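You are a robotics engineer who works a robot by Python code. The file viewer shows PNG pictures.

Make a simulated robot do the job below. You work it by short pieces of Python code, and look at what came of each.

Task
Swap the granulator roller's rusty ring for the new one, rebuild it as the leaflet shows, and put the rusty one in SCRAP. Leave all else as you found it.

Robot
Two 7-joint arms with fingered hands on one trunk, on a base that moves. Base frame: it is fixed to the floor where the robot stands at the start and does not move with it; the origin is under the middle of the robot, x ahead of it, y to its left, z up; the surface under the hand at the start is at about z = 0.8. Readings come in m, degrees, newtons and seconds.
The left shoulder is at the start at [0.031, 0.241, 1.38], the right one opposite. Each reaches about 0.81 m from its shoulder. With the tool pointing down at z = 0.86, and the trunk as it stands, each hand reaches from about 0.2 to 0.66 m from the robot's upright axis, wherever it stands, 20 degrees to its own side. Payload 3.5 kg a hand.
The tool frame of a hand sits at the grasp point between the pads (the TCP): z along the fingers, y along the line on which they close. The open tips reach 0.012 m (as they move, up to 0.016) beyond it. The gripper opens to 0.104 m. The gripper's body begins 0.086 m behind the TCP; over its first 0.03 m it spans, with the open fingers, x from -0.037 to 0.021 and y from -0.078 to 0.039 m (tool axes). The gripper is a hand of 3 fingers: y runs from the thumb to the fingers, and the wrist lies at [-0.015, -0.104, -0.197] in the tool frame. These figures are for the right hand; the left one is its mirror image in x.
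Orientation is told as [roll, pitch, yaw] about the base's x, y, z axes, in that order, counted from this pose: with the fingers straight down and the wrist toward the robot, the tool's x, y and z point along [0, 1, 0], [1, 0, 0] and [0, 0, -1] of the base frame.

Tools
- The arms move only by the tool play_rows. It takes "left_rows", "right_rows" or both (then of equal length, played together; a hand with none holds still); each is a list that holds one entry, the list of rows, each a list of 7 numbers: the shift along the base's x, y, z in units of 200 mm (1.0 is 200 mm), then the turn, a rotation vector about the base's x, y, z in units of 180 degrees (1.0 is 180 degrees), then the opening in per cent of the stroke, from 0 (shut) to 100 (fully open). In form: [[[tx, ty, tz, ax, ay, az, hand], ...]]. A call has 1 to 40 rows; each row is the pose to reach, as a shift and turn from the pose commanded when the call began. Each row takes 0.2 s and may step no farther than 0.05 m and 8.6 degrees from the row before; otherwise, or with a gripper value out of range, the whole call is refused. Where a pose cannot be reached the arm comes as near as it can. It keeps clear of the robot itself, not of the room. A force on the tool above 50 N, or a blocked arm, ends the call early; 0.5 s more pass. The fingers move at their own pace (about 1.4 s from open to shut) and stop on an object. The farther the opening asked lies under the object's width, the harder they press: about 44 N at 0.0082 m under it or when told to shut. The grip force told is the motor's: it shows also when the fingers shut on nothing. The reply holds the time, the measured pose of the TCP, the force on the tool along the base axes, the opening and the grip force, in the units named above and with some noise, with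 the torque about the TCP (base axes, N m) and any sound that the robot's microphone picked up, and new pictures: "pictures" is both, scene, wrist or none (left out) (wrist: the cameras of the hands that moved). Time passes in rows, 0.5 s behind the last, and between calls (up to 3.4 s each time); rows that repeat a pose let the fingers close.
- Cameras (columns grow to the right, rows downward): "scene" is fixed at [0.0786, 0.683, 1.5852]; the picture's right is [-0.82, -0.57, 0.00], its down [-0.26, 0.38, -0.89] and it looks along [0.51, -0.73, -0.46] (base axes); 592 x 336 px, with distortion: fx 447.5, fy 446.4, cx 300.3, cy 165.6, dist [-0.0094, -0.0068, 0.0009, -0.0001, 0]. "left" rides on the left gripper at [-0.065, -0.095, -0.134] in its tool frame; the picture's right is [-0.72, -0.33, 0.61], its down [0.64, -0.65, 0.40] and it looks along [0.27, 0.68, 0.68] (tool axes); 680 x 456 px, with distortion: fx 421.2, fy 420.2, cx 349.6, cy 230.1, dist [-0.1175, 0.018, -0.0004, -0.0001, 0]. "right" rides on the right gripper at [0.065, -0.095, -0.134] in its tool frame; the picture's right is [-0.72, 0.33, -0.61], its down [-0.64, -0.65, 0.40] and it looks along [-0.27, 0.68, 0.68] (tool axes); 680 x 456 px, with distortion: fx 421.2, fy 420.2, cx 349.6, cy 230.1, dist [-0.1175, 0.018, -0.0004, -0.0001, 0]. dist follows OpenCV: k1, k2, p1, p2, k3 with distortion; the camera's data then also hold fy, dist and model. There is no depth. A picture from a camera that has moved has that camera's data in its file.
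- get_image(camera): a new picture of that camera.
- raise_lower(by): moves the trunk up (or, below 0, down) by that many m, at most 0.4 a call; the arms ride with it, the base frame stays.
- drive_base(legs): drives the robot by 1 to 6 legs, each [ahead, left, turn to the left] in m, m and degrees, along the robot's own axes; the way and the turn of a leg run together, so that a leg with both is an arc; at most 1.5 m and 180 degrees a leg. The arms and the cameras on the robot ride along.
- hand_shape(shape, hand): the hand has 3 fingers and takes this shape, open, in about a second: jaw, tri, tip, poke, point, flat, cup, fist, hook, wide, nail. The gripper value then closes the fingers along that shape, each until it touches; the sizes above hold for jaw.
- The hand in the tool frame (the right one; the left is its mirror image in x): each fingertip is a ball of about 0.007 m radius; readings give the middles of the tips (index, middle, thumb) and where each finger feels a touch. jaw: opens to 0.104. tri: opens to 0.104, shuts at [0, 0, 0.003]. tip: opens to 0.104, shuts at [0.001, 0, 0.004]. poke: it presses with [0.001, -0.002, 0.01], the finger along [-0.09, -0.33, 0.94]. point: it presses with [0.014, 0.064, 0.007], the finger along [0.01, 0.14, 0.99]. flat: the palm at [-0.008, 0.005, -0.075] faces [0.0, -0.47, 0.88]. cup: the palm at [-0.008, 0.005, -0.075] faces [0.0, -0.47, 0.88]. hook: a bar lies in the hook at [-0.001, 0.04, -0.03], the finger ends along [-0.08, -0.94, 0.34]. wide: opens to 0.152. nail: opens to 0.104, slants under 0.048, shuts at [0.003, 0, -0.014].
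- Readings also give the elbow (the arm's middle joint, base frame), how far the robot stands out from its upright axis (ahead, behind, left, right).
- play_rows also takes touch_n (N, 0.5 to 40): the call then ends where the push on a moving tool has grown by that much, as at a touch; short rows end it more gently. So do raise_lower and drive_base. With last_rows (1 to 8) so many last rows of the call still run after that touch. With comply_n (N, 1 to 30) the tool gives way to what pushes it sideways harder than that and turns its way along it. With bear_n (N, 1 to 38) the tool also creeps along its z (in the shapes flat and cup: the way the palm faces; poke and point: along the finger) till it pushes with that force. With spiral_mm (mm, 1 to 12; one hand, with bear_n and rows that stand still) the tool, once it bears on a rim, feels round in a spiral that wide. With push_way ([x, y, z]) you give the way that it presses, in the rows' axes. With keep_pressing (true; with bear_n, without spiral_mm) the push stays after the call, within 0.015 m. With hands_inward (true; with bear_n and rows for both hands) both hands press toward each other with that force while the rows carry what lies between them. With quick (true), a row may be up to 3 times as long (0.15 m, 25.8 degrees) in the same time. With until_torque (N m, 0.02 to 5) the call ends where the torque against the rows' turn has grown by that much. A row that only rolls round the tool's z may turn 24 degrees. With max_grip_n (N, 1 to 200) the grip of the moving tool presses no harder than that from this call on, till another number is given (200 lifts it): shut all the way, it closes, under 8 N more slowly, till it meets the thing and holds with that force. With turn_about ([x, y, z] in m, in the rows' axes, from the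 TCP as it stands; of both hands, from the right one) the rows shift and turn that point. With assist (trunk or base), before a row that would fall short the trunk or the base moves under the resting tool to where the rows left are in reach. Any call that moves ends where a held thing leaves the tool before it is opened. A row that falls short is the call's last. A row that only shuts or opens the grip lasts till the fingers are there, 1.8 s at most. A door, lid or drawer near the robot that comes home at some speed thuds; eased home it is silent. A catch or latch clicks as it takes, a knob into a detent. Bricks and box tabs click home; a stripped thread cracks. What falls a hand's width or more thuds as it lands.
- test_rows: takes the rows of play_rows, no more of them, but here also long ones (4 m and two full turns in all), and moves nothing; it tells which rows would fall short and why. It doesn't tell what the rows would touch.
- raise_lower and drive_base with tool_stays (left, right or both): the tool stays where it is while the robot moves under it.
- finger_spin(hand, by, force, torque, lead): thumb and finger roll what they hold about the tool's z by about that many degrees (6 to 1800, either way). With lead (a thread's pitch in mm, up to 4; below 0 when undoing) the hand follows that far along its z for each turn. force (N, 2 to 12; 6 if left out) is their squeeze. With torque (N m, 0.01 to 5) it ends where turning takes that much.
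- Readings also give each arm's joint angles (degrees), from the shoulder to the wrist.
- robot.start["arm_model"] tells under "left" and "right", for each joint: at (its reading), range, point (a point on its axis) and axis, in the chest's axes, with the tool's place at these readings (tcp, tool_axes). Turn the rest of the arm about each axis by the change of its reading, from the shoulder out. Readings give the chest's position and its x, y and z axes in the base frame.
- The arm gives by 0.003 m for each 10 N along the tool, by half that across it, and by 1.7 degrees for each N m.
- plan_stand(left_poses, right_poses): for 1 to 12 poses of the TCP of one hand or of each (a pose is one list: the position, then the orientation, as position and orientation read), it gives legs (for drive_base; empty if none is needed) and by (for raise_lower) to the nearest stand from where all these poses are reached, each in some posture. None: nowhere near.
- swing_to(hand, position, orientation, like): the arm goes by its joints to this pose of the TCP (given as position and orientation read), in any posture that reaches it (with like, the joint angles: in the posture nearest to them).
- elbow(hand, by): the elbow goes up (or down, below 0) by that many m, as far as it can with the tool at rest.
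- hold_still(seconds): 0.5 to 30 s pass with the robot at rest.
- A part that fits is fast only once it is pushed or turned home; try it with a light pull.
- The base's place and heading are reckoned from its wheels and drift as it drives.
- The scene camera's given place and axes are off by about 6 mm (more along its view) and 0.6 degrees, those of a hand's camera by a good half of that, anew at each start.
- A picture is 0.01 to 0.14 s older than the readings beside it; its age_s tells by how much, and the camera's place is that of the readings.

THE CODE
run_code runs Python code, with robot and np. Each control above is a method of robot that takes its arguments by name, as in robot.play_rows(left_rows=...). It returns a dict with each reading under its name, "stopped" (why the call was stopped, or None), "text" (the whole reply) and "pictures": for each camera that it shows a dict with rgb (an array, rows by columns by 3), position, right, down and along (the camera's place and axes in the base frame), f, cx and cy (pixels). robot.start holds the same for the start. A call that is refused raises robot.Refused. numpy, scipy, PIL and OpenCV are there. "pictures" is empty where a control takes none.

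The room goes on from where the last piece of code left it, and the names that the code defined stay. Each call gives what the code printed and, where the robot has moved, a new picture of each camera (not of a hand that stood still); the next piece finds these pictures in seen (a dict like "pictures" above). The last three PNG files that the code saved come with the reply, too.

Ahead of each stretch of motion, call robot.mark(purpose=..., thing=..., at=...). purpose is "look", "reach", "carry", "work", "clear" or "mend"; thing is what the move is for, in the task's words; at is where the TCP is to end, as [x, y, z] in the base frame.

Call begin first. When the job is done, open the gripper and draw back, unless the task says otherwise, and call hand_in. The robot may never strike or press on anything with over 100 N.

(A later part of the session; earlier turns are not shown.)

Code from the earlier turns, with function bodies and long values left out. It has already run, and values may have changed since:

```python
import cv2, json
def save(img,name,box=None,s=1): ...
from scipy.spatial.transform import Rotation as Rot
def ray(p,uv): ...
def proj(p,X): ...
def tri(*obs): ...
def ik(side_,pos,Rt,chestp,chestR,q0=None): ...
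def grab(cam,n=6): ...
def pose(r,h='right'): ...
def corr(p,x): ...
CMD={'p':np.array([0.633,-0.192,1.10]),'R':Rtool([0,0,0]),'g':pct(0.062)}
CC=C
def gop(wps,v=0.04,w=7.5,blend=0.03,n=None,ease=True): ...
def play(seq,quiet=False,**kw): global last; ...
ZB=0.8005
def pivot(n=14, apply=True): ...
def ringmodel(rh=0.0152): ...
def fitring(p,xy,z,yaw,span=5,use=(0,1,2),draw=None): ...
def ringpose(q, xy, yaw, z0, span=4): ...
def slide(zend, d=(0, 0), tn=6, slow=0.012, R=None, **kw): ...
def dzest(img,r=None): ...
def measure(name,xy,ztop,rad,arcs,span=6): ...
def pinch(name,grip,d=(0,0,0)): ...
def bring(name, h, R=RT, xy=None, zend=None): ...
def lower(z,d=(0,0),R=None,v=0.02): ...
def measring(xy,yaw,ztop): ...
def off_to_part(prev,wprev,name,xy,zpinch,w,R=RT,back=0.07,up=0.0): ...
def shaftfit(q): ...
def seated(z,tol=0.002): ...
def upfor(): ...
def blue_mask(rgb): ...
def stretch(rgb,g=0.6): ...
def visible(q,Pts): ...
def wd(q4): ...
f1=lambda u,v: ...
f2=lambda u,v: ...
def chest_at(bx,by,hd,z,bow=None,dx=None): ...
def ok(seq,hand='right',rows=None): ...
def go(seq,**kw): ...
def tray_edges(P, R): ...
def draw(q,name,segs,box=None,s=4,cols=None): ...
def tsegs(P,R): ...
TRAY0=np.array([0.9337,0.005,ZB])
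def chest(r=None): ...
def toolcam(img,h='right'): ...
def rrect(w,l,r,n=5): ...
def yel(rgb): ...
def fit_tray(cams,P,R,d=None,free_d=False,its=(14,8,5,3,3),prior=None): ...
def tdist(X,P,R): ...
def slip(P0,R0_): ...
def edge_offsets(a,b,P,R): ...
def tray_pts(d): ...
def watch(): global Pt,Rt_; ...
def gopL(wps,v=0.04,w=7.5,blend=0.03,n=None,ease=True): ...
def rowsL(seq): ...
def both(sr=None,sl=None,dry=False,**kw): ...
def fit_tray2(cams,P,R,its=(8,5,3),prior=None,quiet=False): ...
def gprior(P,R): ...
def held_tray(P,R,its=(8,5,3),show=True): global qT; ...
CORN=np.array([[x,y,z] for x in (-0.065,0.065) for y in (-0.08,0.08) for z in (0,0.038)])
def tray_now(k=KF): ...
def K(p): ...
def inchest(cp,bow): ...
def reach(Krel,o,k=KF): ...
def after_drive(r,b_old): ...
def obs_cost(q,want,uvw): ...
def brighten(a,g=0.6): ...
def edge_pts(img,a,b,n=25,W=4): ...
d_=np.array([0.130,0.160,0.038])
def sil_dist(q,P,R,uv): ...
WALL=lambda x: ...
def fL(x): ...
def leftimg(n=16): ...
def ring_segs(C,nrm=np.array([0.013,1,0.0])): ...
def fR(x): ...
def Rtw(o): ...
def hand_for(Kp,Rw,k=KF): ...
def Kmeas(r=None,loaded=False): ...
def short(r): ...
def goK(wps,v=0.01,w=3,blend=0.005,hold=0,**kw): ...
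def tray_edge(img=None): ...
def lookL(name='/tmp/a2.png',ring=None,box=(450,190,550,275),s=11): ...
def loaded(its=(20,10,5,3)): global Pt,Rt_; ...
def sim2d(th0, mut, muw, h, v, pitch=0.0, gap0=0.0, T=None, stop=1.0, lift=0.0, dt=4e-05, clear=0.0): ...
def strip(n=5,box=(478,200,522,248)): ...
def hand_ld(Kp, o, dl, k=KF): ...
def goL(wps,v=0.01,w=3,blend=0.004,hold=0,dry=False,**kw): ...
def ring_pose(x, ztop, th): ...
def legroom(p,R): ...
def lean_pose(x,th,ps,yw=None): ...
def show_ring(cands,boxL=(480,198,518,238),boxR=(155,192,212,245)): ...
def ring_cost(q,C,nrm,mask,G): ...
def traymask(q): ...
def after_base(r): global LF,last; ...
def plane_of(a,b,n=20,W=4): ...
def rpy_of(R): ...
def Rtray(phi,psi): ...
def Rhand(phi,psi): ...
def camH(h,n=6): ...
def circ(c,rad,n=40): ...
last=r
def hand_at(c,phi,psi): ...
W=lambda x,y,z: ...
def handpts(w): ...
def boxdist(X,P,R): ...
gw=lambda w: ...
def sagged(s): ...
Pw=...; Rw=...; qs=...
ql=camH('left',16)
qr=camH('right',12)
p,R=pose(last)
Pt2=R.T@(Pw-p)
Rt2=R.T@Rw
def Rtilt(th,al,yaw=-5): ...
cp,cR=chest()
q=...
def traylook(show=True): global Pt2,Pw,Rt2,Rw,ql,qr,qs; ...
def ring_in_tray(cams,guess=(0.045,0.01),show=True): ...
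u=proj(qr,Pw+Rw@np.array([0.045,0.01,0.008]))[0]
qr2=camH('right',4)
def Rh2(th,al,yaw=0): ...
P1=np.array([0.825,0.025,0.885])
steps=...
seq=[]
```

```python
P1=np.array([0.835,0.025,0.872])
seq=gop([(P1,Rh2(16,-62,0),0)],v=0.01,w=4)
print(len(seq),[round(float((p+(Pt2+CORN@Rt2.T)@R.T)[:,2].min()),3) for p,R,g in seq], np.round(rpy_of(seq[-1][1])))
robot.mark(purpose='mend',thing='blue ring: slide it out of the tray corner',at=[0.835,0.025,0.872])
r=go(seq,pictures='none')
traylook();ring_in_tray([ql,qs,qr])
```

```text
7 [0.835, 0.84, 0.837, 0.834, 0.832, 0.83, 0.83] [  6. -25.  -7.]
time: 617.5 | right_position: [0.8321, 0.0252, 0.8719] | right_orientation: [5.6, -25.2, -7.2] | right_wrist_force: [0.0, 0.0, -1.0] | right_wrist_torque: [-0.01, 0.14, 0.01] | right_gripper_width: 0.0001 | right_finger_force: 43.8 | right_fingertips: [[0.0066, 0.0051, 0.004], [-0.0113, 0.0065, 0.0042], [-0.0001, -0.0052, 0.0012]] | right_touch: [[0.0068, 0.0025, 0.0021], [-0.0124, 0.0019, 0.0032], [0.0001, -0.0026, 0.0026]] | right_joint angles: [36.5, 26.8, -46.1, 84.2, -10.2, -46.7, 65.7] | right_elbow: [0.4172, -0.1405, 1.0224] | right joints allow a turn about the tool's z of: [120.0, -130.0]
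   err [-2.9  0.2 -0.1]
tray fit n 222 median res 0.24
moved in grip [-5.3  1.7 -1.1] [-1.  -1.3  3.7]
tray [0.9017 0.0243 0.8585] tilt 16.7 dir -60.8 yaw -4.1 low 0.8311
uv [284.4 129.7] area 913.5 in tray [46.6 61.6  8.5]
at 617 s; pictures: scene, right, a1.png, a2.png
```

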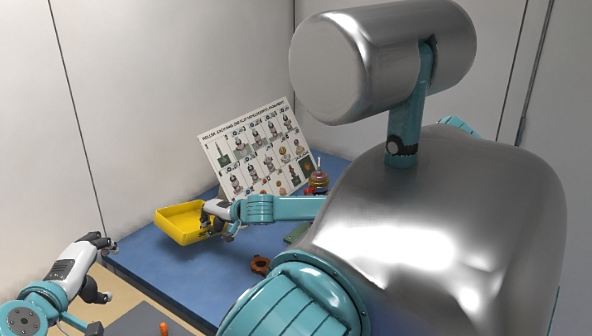

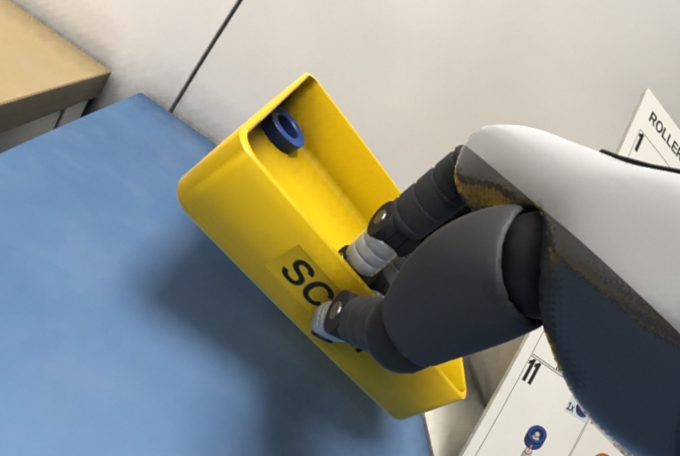

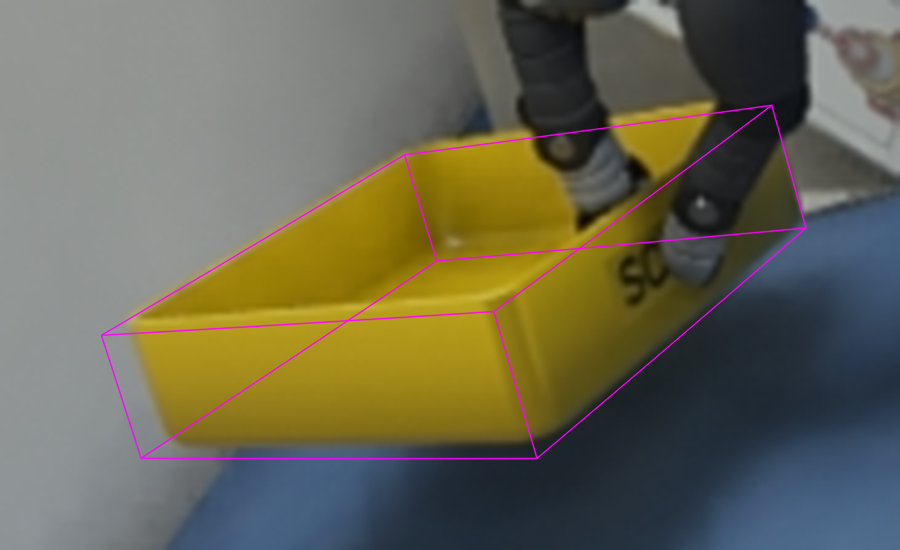

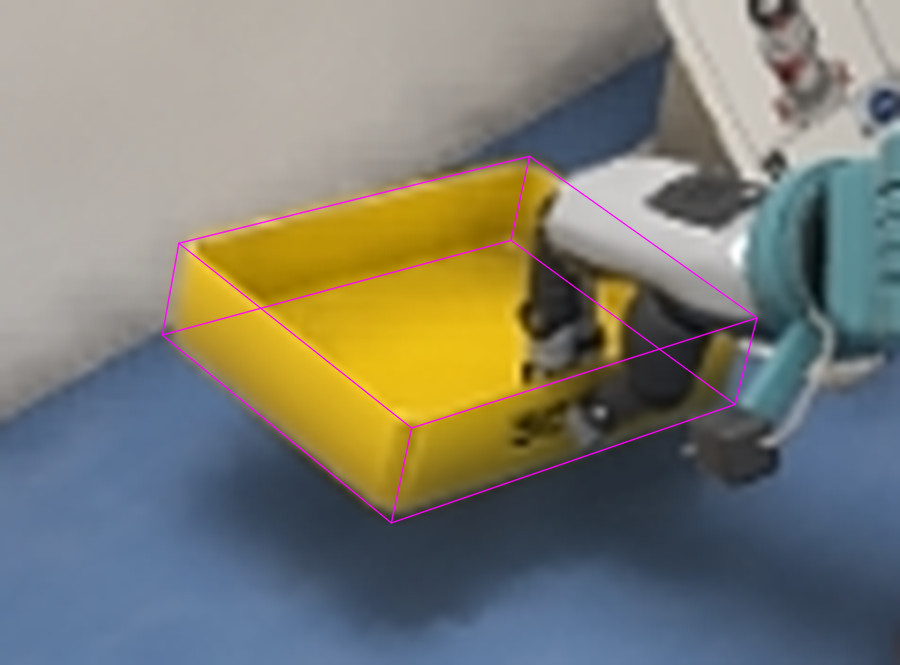

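```python
def simslide(prof,th0,start=16.7):
    t=np.arange(0,len(prof)*0.2+1.2,0.005);a=np.interp(t,np.arange(len(prof)+1)*0.2,[start]+list(prof))
    from scipy.ndimage import gaussian_filter1d
    a=gaussian_filter1d(a,0.08/0.005,mode='nearest');mu=np.tan(np.radians(th0));v=s=0
    for x in np.radians(a):
        v=max(0,v+9.81*(np.sin(x)-mu*np.cos(x))*0.005);s+=v*0.005
    return round(s*1000)
for prof in ([21,25,18,13],[21,24,24,18,13],[21,25,25,18,13],[21,26,26,19,13]):
    print(prof,[simslide(prof,t) for t in (17.5,18,19,20,21,22,23,24)])
prof=[21,24,24,18,13]
seq=[(P1,Rh2(th,-60,-4),0.0) for th in prof]
r=go(seq,pictures='none')
traylook();ring_in_tray([ql,qs,qr])
```

```text
[21, 25, 18, 13] [223, 170, 97, 51, 22, 7, 0, 0]
[21, 24, 24, 18, 13] [470, 368, 224, 130, 67, 27, 5, 0]
[21, 25, 25, 18, 13] [554, 440, 279, 173, 101, 52, 21, 4]
[21, 26, 26, 19, 13] [681, 549, 361, 236, 149, 88, 46, 18]
time: 619.0 | right_position: [0.8347, 0.0253, 0.8726] | right_orientation: [1.7, -23.6, -5.6] | right_wrist_force: [-0.1, -0.3, -2.2] | right_wrist_torque: [-0.02, 0.11, 0.02] | right_gripper_width: 0.0001 | right_finger_force: 43.9 | right_fingertips: [[0.0066, 0.0051, 0.004], [-0.0115, 0.0044, 0.0032], [0.0011, -0.0057, 0.0017]] | right_touch: [[0.0061, 0.0022, 0.0031], [-0.0116, 0.0009, 0.0024], [0.002, -0.0026, 0.0031]] | right_joint angles: [39.1, 26.6, -48.9, 83.7, -8.7, -50.5, 63.7] | right_elbow: [0.4278, -0.136, 1.0279] | right joints allow a turn about the tool's z of: [110.0, -50.0]
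   err [-0.3  0.3  0.6]
tray fit n 218 median res 0.22
moved in grip [-5.  -3.8 -1.9] [-0.1 -1.2  4.2]
tray [0.8991 0.0189 0.8569] tilt 13.3 dir -61.2 yaw -8.5 low 0.835
uv [173.4 220.3] area 31.5 in tray [38.2 38.4  8.5]
uv [314.8 171. ] area 1158.5 in tray [33.7 39.8  8.5]
tri in tray [38.  38.8  7.6] [array([-0.1,  0.4]), array([ 1.6, -0.2])] world [0.9405 0.0491 0.8763]
at 619 s; pictures: scene, right, a1.png, a2.png
```

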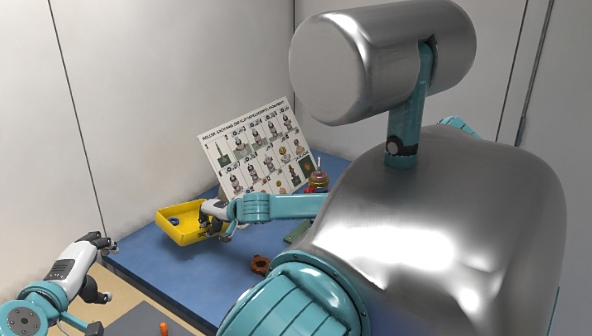

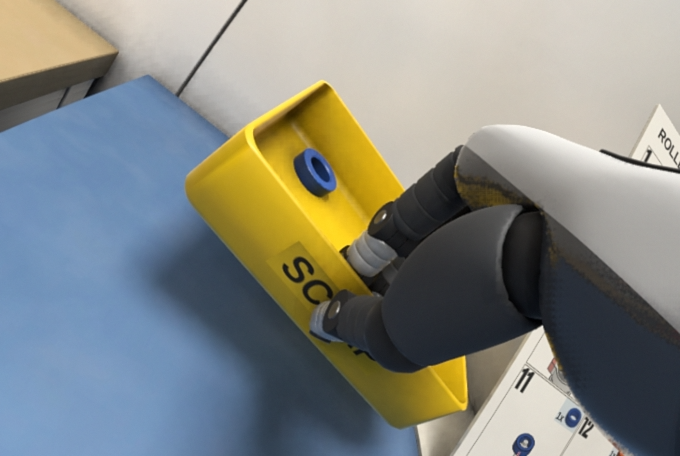

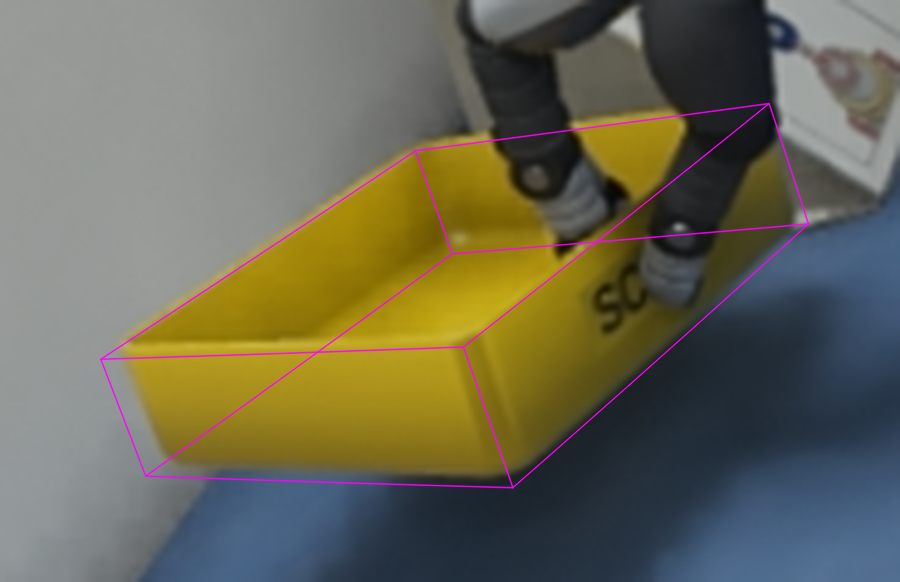

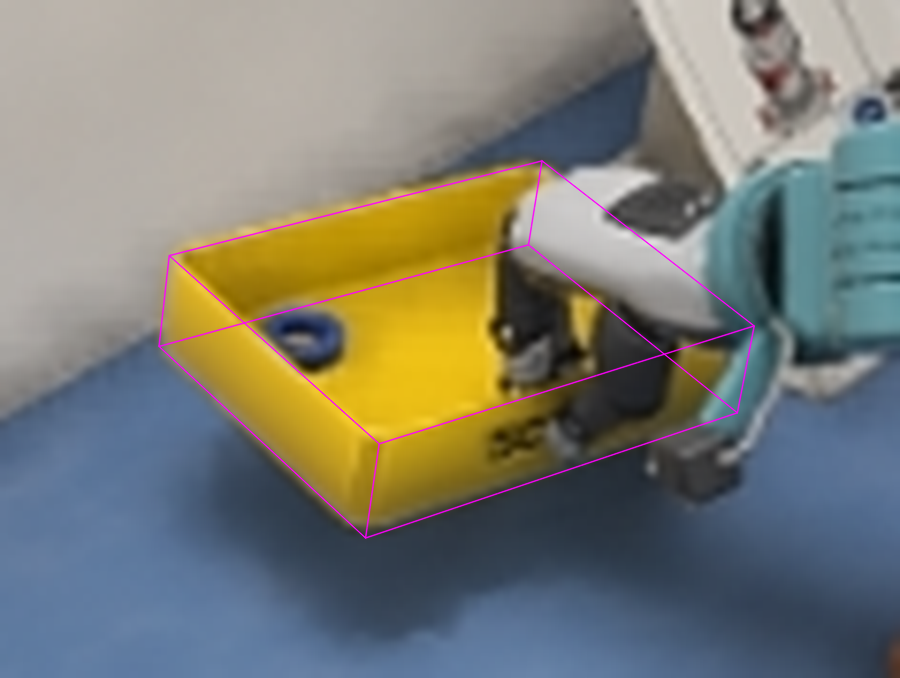

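```python
print(simslide([17,21,25,25,18,13],22,13.3),simslide([17,21,24.7,24.7,18,13],22,13.3))
prof=[(17,-48),(21,-38),(24.8,-36),(24.8,-36),(18,-36),(12.5,-36)]
seq=[(P1,Rh2(th,al,-8.5),0.0) for th,al in prof]
Rlev=Rh2(0,0,0);plev=np.array([TRAY0[0],TRAY0[1],ZB+0.012])-Rlev@Pt2
keep=dict(CMD);CMD['p'],CMD['R'],CMD['g']=seq[-1]
s2=gop([(plev,Rlev,0)],v=0.012,w=3.5);CMD.update(keep);seq+=s2
print(np.round(plev,4),np.round(rpy_of(Rlev),1),len(seq),[round(float((p+(Pt2+CORN@Rt2.T)@R.T)[:,2].min()),3) for p,R,g in seq],min((p+(Pt2+CORN@Rt2.T)@R.T)[:,1].min() for p,R,g in seq))
robot.mark(purpose='mend',thing='SCRAP tray back to its place',at=[float(v) for v in np.round(plev,3)])
r=go(seq,pictures='none')
traylook();ring_in_tray([ql,qs,qr]);print(np.round(Rw,3))
```

```text
52 44
[0.8713 0.0058 0.8356] [-10.1 -16.2   6.9] 13 [0.832, 0.832, 0.83, 0.83, 0.835, 0.839, 0.837, 0.834, 0.828, 0.823, 0.818, 0.814, 0.812] -0.07901704463689893
time: 621.8 | right_position: [0.8711, 0.0051, 0.8363] | right_orientation: [-10.2, -16.2, 6.9] | right_wrist_force: [0.3, 0.1, -1.7] | right_wrist_torque: [0.06, 0.09, 0.0] | right_gripper_width: 0.0001 | right_finger_force: 44.1 | right_fingertips: [[0.0066, 0.0051, 0.004], [-0.0114, 0.0039, 0.0031], [0.0011, -0.0057, 0.0017]] | right_touch: [[0.0062, 0.0026, 0.0029], [-0.0101, -0.0001, 0.0021], [0.0002, -0.0016, 0.0037]] | right_joint angles: [49.0, 22.3, -54.4, 63.3, 3.8, -41.8, 44.3] | right_elbow: [0.4643, -0.1164, 1.058] | right joints allow a turn about the tool's z of: [70.0, -30.0]
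   err [-0.2 -0.7  0.7]
tray fit n 213 median res 0.25
moved in grip [-1.5  0.9 -4.3] [-1.  -0.   1.9]
tray [0.9333 0.0034 0.8178] tilt 1.4 dir -21.0 yaw -1.7 low 0.8158
uv [417.6 344.9] area 44.5 in tray [ -2.  -75.2   8.5]
[[ 0.999  0.03  -0.023]
 [-0.03   1.    -0.008]
 [ 0.023  0.009  1.   ]]
at 622 s; pictures: scene, right, a1.png, a2.png
```

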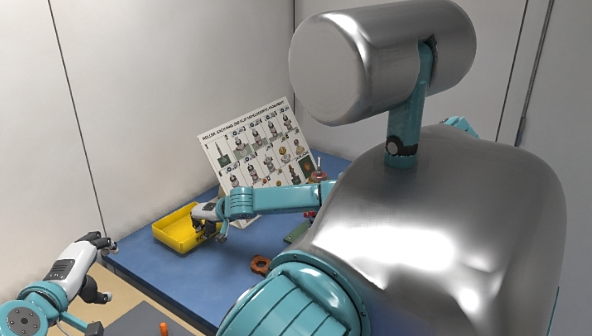

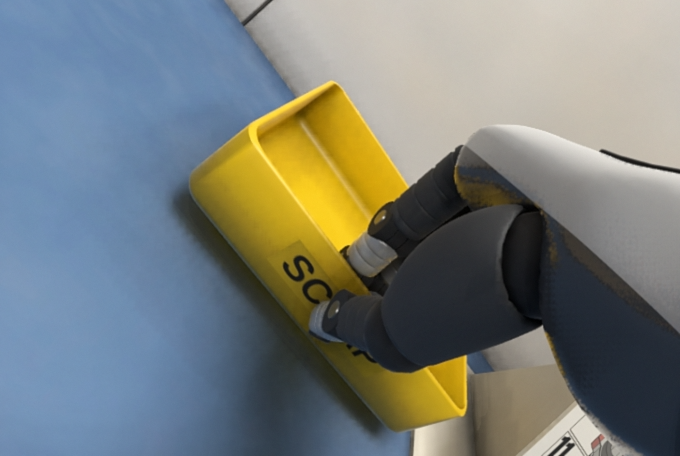

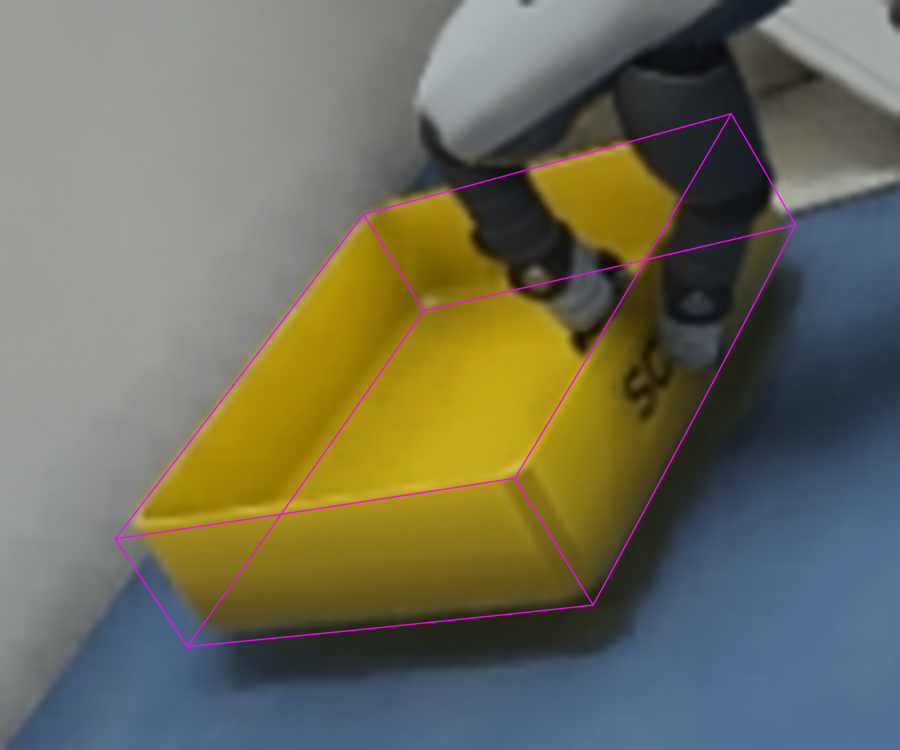

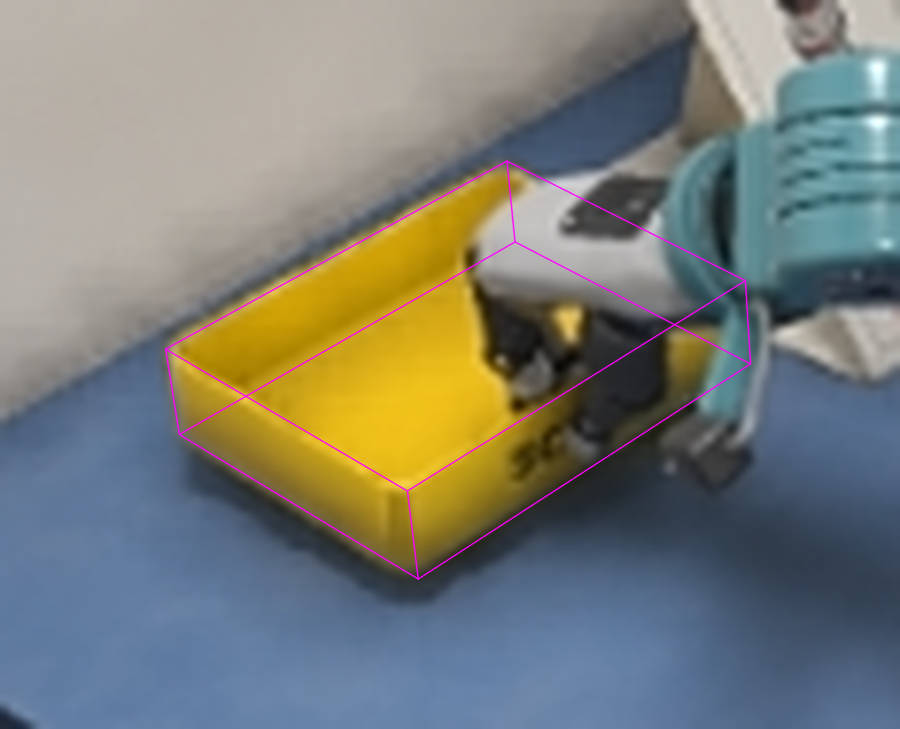

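```python
ql=camH('left',20);qs=corr(grab('scene',20),CC['scene']);qr=camH('right',12)
def gridsegs():
    s=[]
    for x in (-0.047,-0.02,0.01): s.append(Pw+np.array([[x,-0.075,0.0135],[x,0.075,0.0135]])@Rw.T)
    for y in (-0.06,-0.03,0,0.03): s.append(Pw+np.array([[-0.06,y,0.0135],[0.06,y,0.0135]])@Rw.T)
    return s
for q,nm in ((ql,'a1'),(qs,'a2'),(qr,'a3')):
    q2=dict(q);q2['rgb']=brighten(q['rgb'],0.65);draw(q2,f'/tmp/{nm}.png',gridsegs())
```

```text
at 622 s; pictures: a1.png, a2.png, a3.png
```

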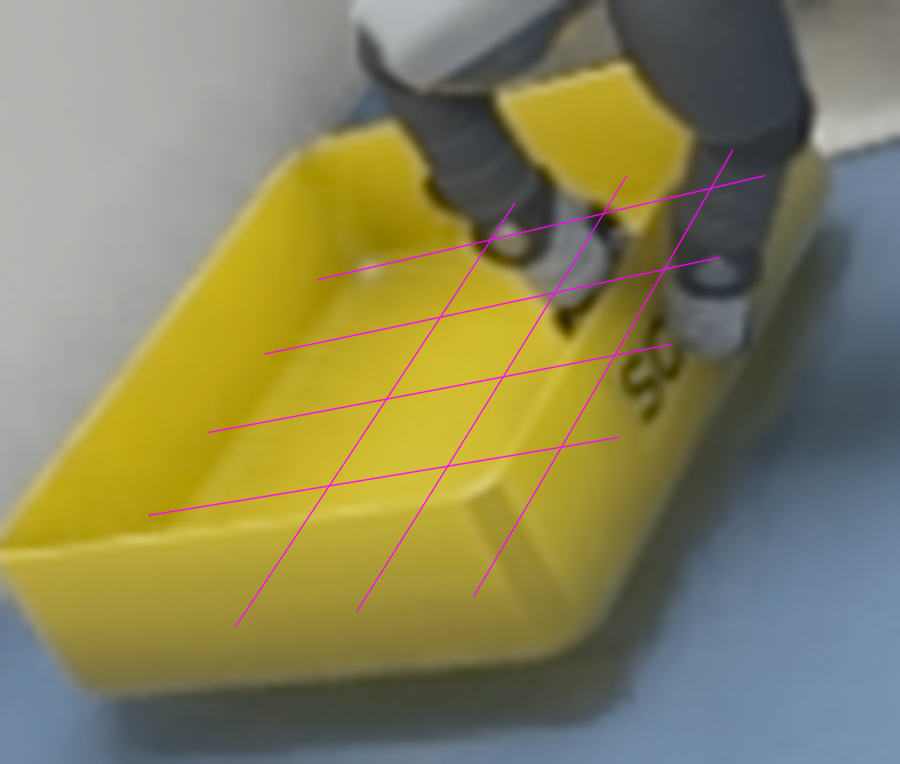

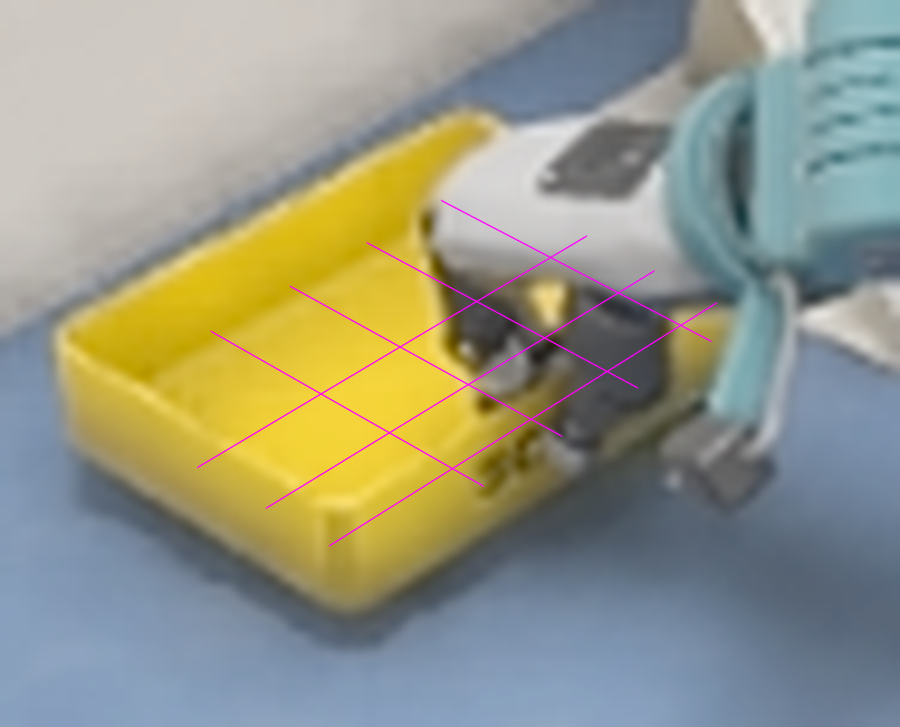

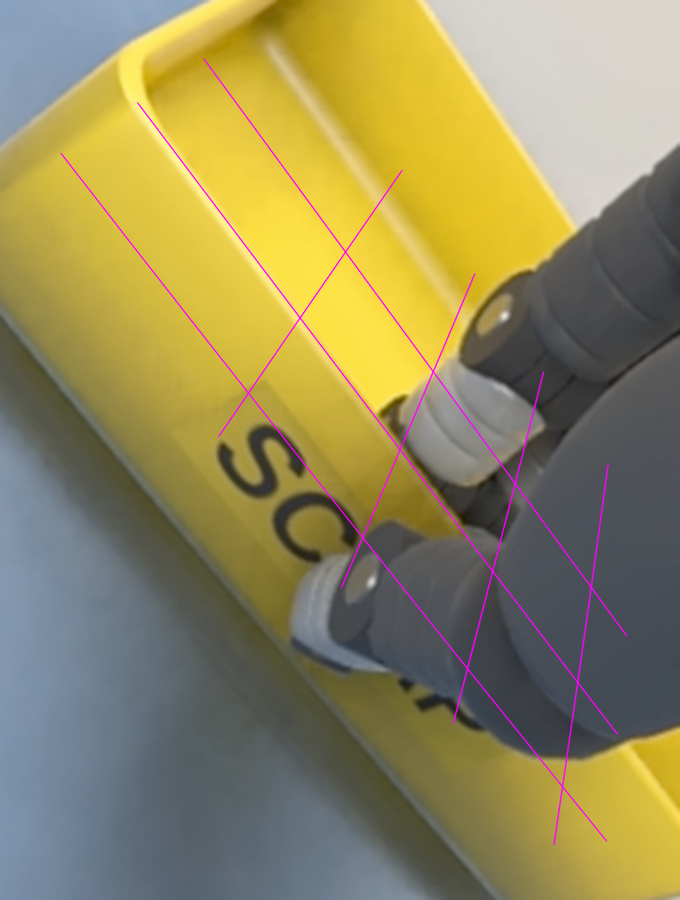

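```python
P1=np.array([0.845,0.012,0.898])
seq=gop([(P1,Rh2(18,155,-1),0)],v=0.013,w=4)
print(len(seq),[round(float((p+(Pt2+CORN@Rt2.T)@R.T)[:,2].min()),3) for p,R,g in seq], np.round(rpy_of(seq[-1][1])), round(float((P1+(Pt2+CORN@Rt2.T)@Rh2(26,155,-1).T)[:,2].min()),3))
robot.mark(purpose='mend',thing='blue ring: slide it off the near tray wall',at=[0.845,0.012,0.898])
r=go(seq,pictures='none')
traylook();ring_in_tray([ql,qs,qr])
```

```text
8 [0.818, 0.821, 0.823, 0.826, 0.828, 0.83, 0.832, 0.833] [-16.   2.   8.] 0.815
time: 623.7 | right_position: [0.8427, 0.012, 0.8987] | right_orientation: [-15.7, 2.4, 8.4] | right_wrist_force: [-1.0, -0.3, -1.0] | right_wrist_torque: [0.0, 0.07, 0.01] | right_gripper_width: 0.0001 | right_finger_force: 44.0 | right_fingertips: [[0.0066, 0.0051, 0.004], [-0.0114, 0.0039, 0.0031], [0.0011, -0.0057, 0.0017]] | right_touch: [[0.0062, 0.0017, 0.0032], [-0.0113, -0.0006, 0.0014], [0.001, -0.0018, 0.0032]] | right_joint angles: [60.7, 21.7, -57.8, 67.8, 24.6, -68.7, 27.5] | right_elbow: [0.5054, -0.1126, 1.1004] | right joints allow a turn about the tool's z of: [70.0, -60.0]
   err [-2.3  0.   0.7]
tray fit n 221 median res 0.32
moved in grip [-0.4  2.1  3.9] [-1.4  0.4 -0.2]
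tray [0.8986 0.0063 0.8589] tilt 16.7 dir 154.3 yaw -0.3 low 0.8339
at 624 s; pictures: scene, right, a1.png, a2.png
```

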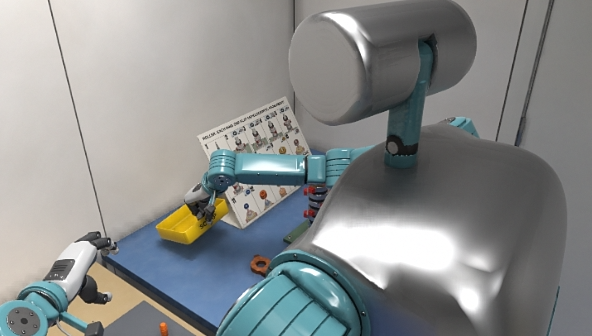

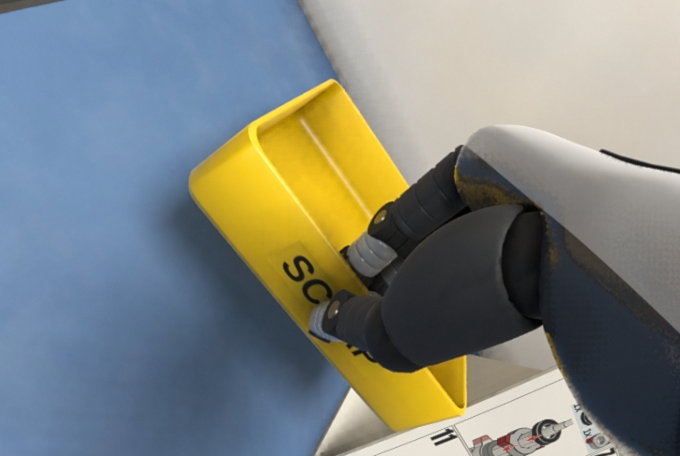

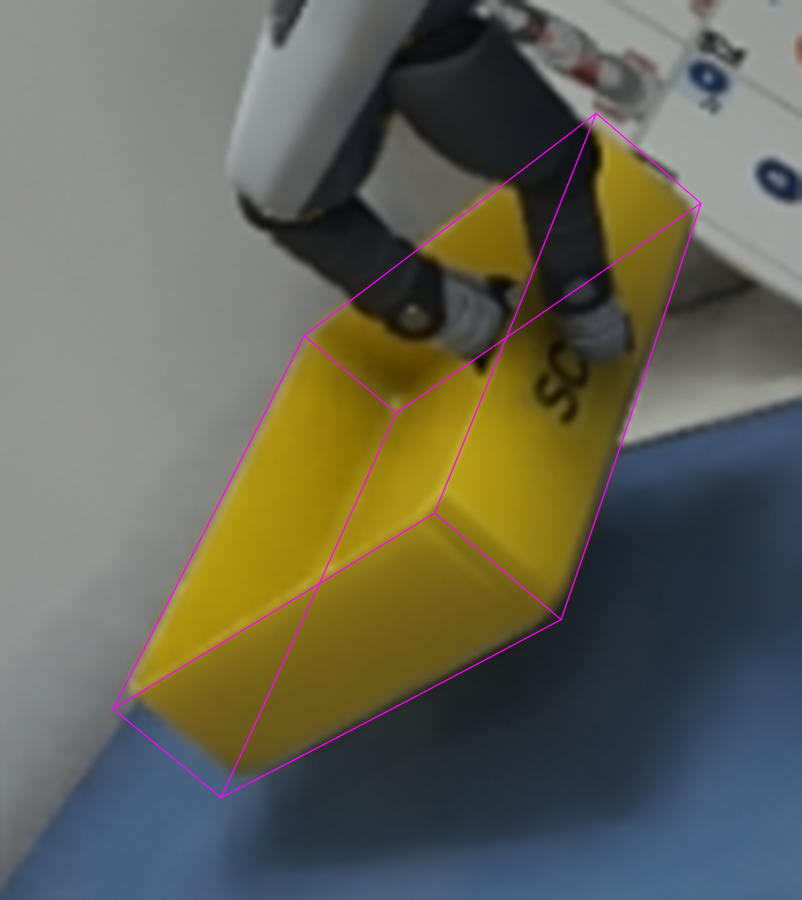

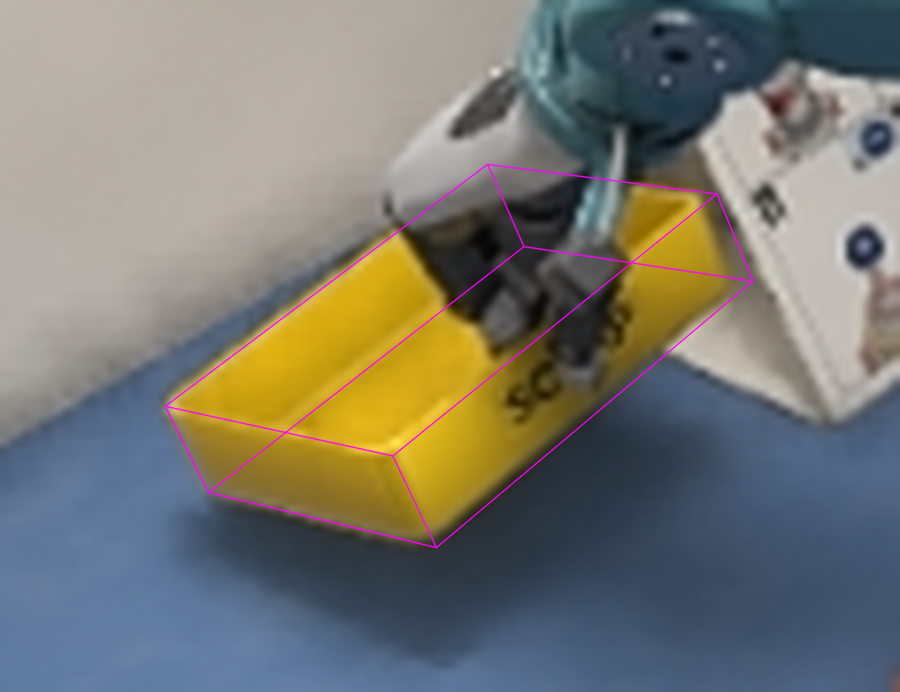

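```python
axp=np.cross([0,0,1],Rw[:,2]);axp/=np.linalg.norm(axp)
seq=[(P1,Rot.from_rotvec(axp*np.radians(d)).as_matrix()@CMD['R'],0.0) for d in (4.3,7.2,7.2,1.3,-4.5)]
r=go(seq,pictures='none')
traylook();ring_in_tray([ql,qs,qr])
```

```text
time: 625.2 | right_position: [0.8434, 0.0132, 0.8993] | right_orientation: [-14.4, -2.1, 7.9] | right_wrist_force: [0.3, 0.1, -2.0] | right_wrist_torque: [-0.01, 0.12, 0.01] | right_gripper_width: 0.0001 | right_finger_force: 44.0 | right_fingertips: [[0.0066, 0.0051, 0.004], [-0.0102, 0.0034, 0.0027], [0.0011, -0.0057, 0.0017]] | right_touch: [[0.0059, 0.0018, 0.0031], [-0.0096, 0.0011, 0.0026], [0.0012, -0.0021, 0.0026]] | right_joint angles: [58.9, 24.5, -58.7, 72.5, 22.2, -65.5, 32.5] | right_elbow: [0.4953, -0.1228, 1.097] | right joints allow a turn about the tool's z of: [70.0, -60.0]
   err [-1.6  1.2  1.3]
tray fit n 221 median res 0.32
moved in grip [2.1 0.2 0.2] [ 0.4  0.2 -1.8]
tray [0.902  0.0102 0.8629] tilt 12.7 dir 155.8 yaw 0.9 low 0.844
uv [471.5 284.8] area 110.0 in tray [42.7 -9.9  8.5]
uv [183.6 216.5] area 29.5 in tray [47.1 -5.5  8.5]
uv [360.1 213.6] area 704.0 in tray [43.8 -3.   8.5]
tri in tray [34.9  0.3 13.4] [array([-1. ,  0.2]), array([0.8, 0.3]), array([ 0.8, -1.2])] world [0.9389 0.0119 0.8689]
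at 625 s; pictures: scene, right, a1.png, a2.png
```

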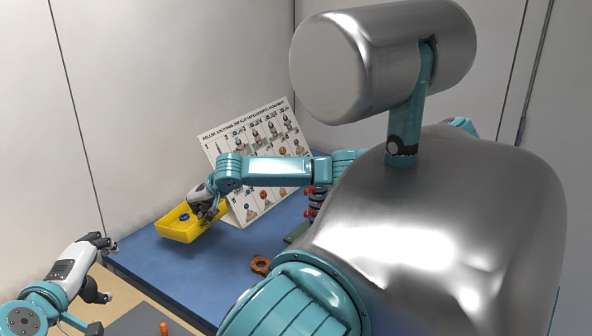

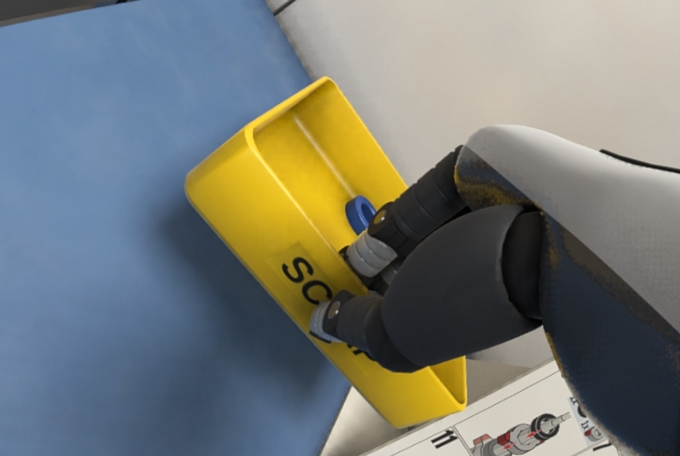

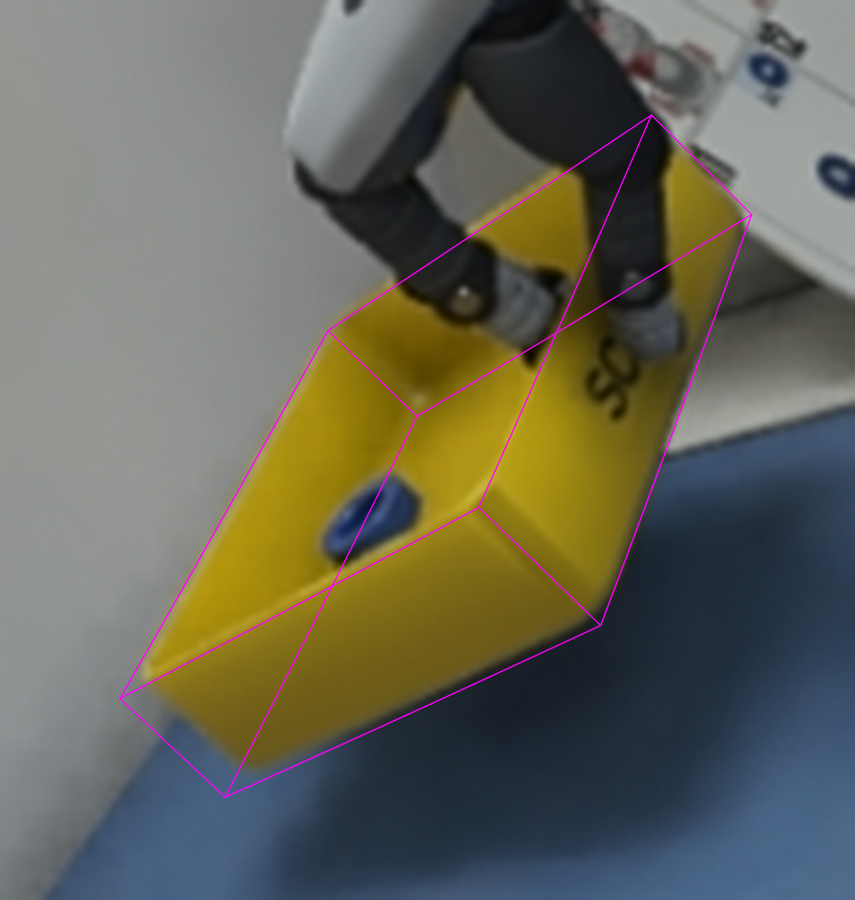

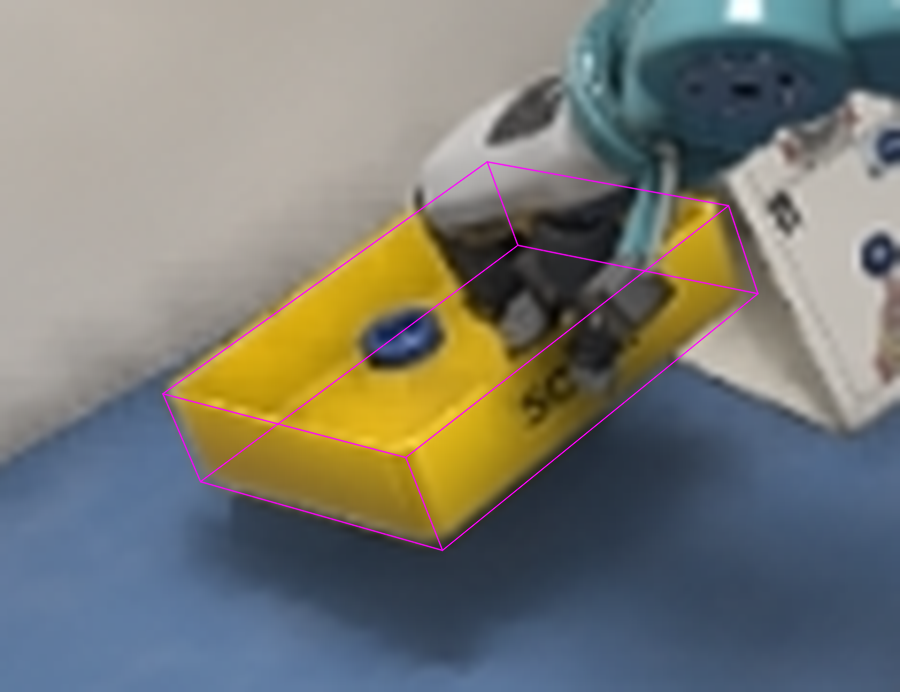

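```python
Rlev=Rh2(0,0,0.3);plev=np.array([TRAY0[0],TRAY0[1],ZB+0.009])-Rlev@Pt2
seq=gop([(np.array([0.858,0.009,0.868]),Rh2(5,155,0.5),0),(plev,Rlev,0)],v=0.014,w=3.5,blend=0.015)
print(np.round(plev,4),np.round(rpy_of(Rlev),1),len(seq),[round(float((p+(Pt2+CORN@Rt2.T)@R.T)[:,2].min()),3) for p,R,g in seq])
robot.mark(purpose='mend',thing='SCRAP tray back to its place',at=[float(v) for v in np.round(plev-[0,0,0.009],3)])
r=go(seq,pictures='none')
traylook(False);print(np.round(Rw,3))
seq=[(CMD['p']+[0,0,-0.0022*(i+1)],CMD['R'],0.0) for i in range(8)]
r=go(seq,touch_n=2.5,pictures='none')
traylook();ring_in_tray([ql,qs,qr]);print(np.round(Rw,3))
```

```text
[0.869  0.0059 0.8337] [-10.6 -14.2   6.7] 7 [0.84, 0.837, 0.832, 0.825, 0.818, 0.812, 0.809]
time: 627.1 | right_position: [0.8672, 0.0062, 0.8338] | right_orientation: [-10.5, -14.2, 6.8] | right_wrist_force: [0.8, 0.6, -2.0] | right_wrist_torque: [0.03, 0.12, 0.0] | right_gripper_width: 0.0001 | right_finger_force: 43.7 | right_fingertips: [[0.0066, 0.0051, 0.004], [-0.0102, 0.0034, 0.0027], [0.0011, -0.0057, 0.0017]] | right_touch: [[0.0057, 0.0024, 0.0023], [-0.0097, 0.0002, 0.0025], [0.0017, -0.002, 0.0034]] | right_joint angles: [50.6, 22.4, -56.8, 62.5, 6.8, -42.9, 43.7] | right_elbow: [0.4727, -0.1117, 1.0625] | right joints allow a turn about the tool's z of: [60.0, -30.0]
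   err [-1.8  0.3  0.1]
tray fit n 212 median res 0.31
moved in grip [1.  0.  0.1] [ 0.8 -0.5  0.2]
tray [0.9319 0.0064 0.8093] tilt 0.8 dir 147.7 yaw -0.0 low 0.808
[[ 1.     0.     0.012]
 [-0.001  1.     0.008]
 [-0.012 -0.008  1.   ]]
time: 628.9 | right_position: [0.8659, 0.0049, 0.8247] | right_orientation: [-10.5, -14.3, 7.0] | right_wrist_force: [-0.2, 0.4, -1.7] | right_wrist_torque: [0.02, 0.04, 0.01] | right_gripper_width: 0.0001 | right_finger_force: 44.7 | right_fingertips: [[0.0066, 0.0051, 0.004], [-0.0103, 0.0047, 0.0027], [0.0011, -0.0057, 0.0017]] | right_touch: [[0.006, 0.002, 0.0032], [-0.011, 0.0014, 0.0025], [0.0011, -0.002, 0.0023]] | right_joint angles: [50.0, 21.5, -56.6, 60.4, 5.6, -41.2, 44.3] | right_elbow: [0.4677, -0.1087, 1.0578] | right joints allow a turn about the tool's z of: [60.0, -30.0] | stopped in row 7 (right hand): the force on the tool changed by as much as was asked; the commanded pose now lies on the row's line, as far along as the tool got
STOPPED at [0.869  0.0059 0.8247] off line 0.0032
tray fit n 216 median res 0.24
moved in grip [ 0.7 -0.3 -2.2] [-0.2  0.5 -0. ]
tray [0.9298 0.0064 0.8023] tilt 0.5 dir -176.1 yaw 0.4 low 0.8018
uv [475.4 313.4] area 135.5 in tray [45.3 -9.4  8.5]
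uv [180.1 227.4] area 33.5 in tray [47.8 -4.7  8.5]
uv [360.2 212.5] area 676.5 in tray [44.5 -1.9  8.5]
tri in tray [39.7 -0.6 12.6] [array([-0.7,  0.8]), array([0.7, 0.4]), array([ 2.8, -1.2])] world [0.9696 0.006  0.8146]
[[ 1.    -0.006  0.008]
 [ 0.006  1.    -0.   ]
 [-0.008  0.001  1.   ]]
at 629 s; pictures: scene, right, a1.png, a2.png
```

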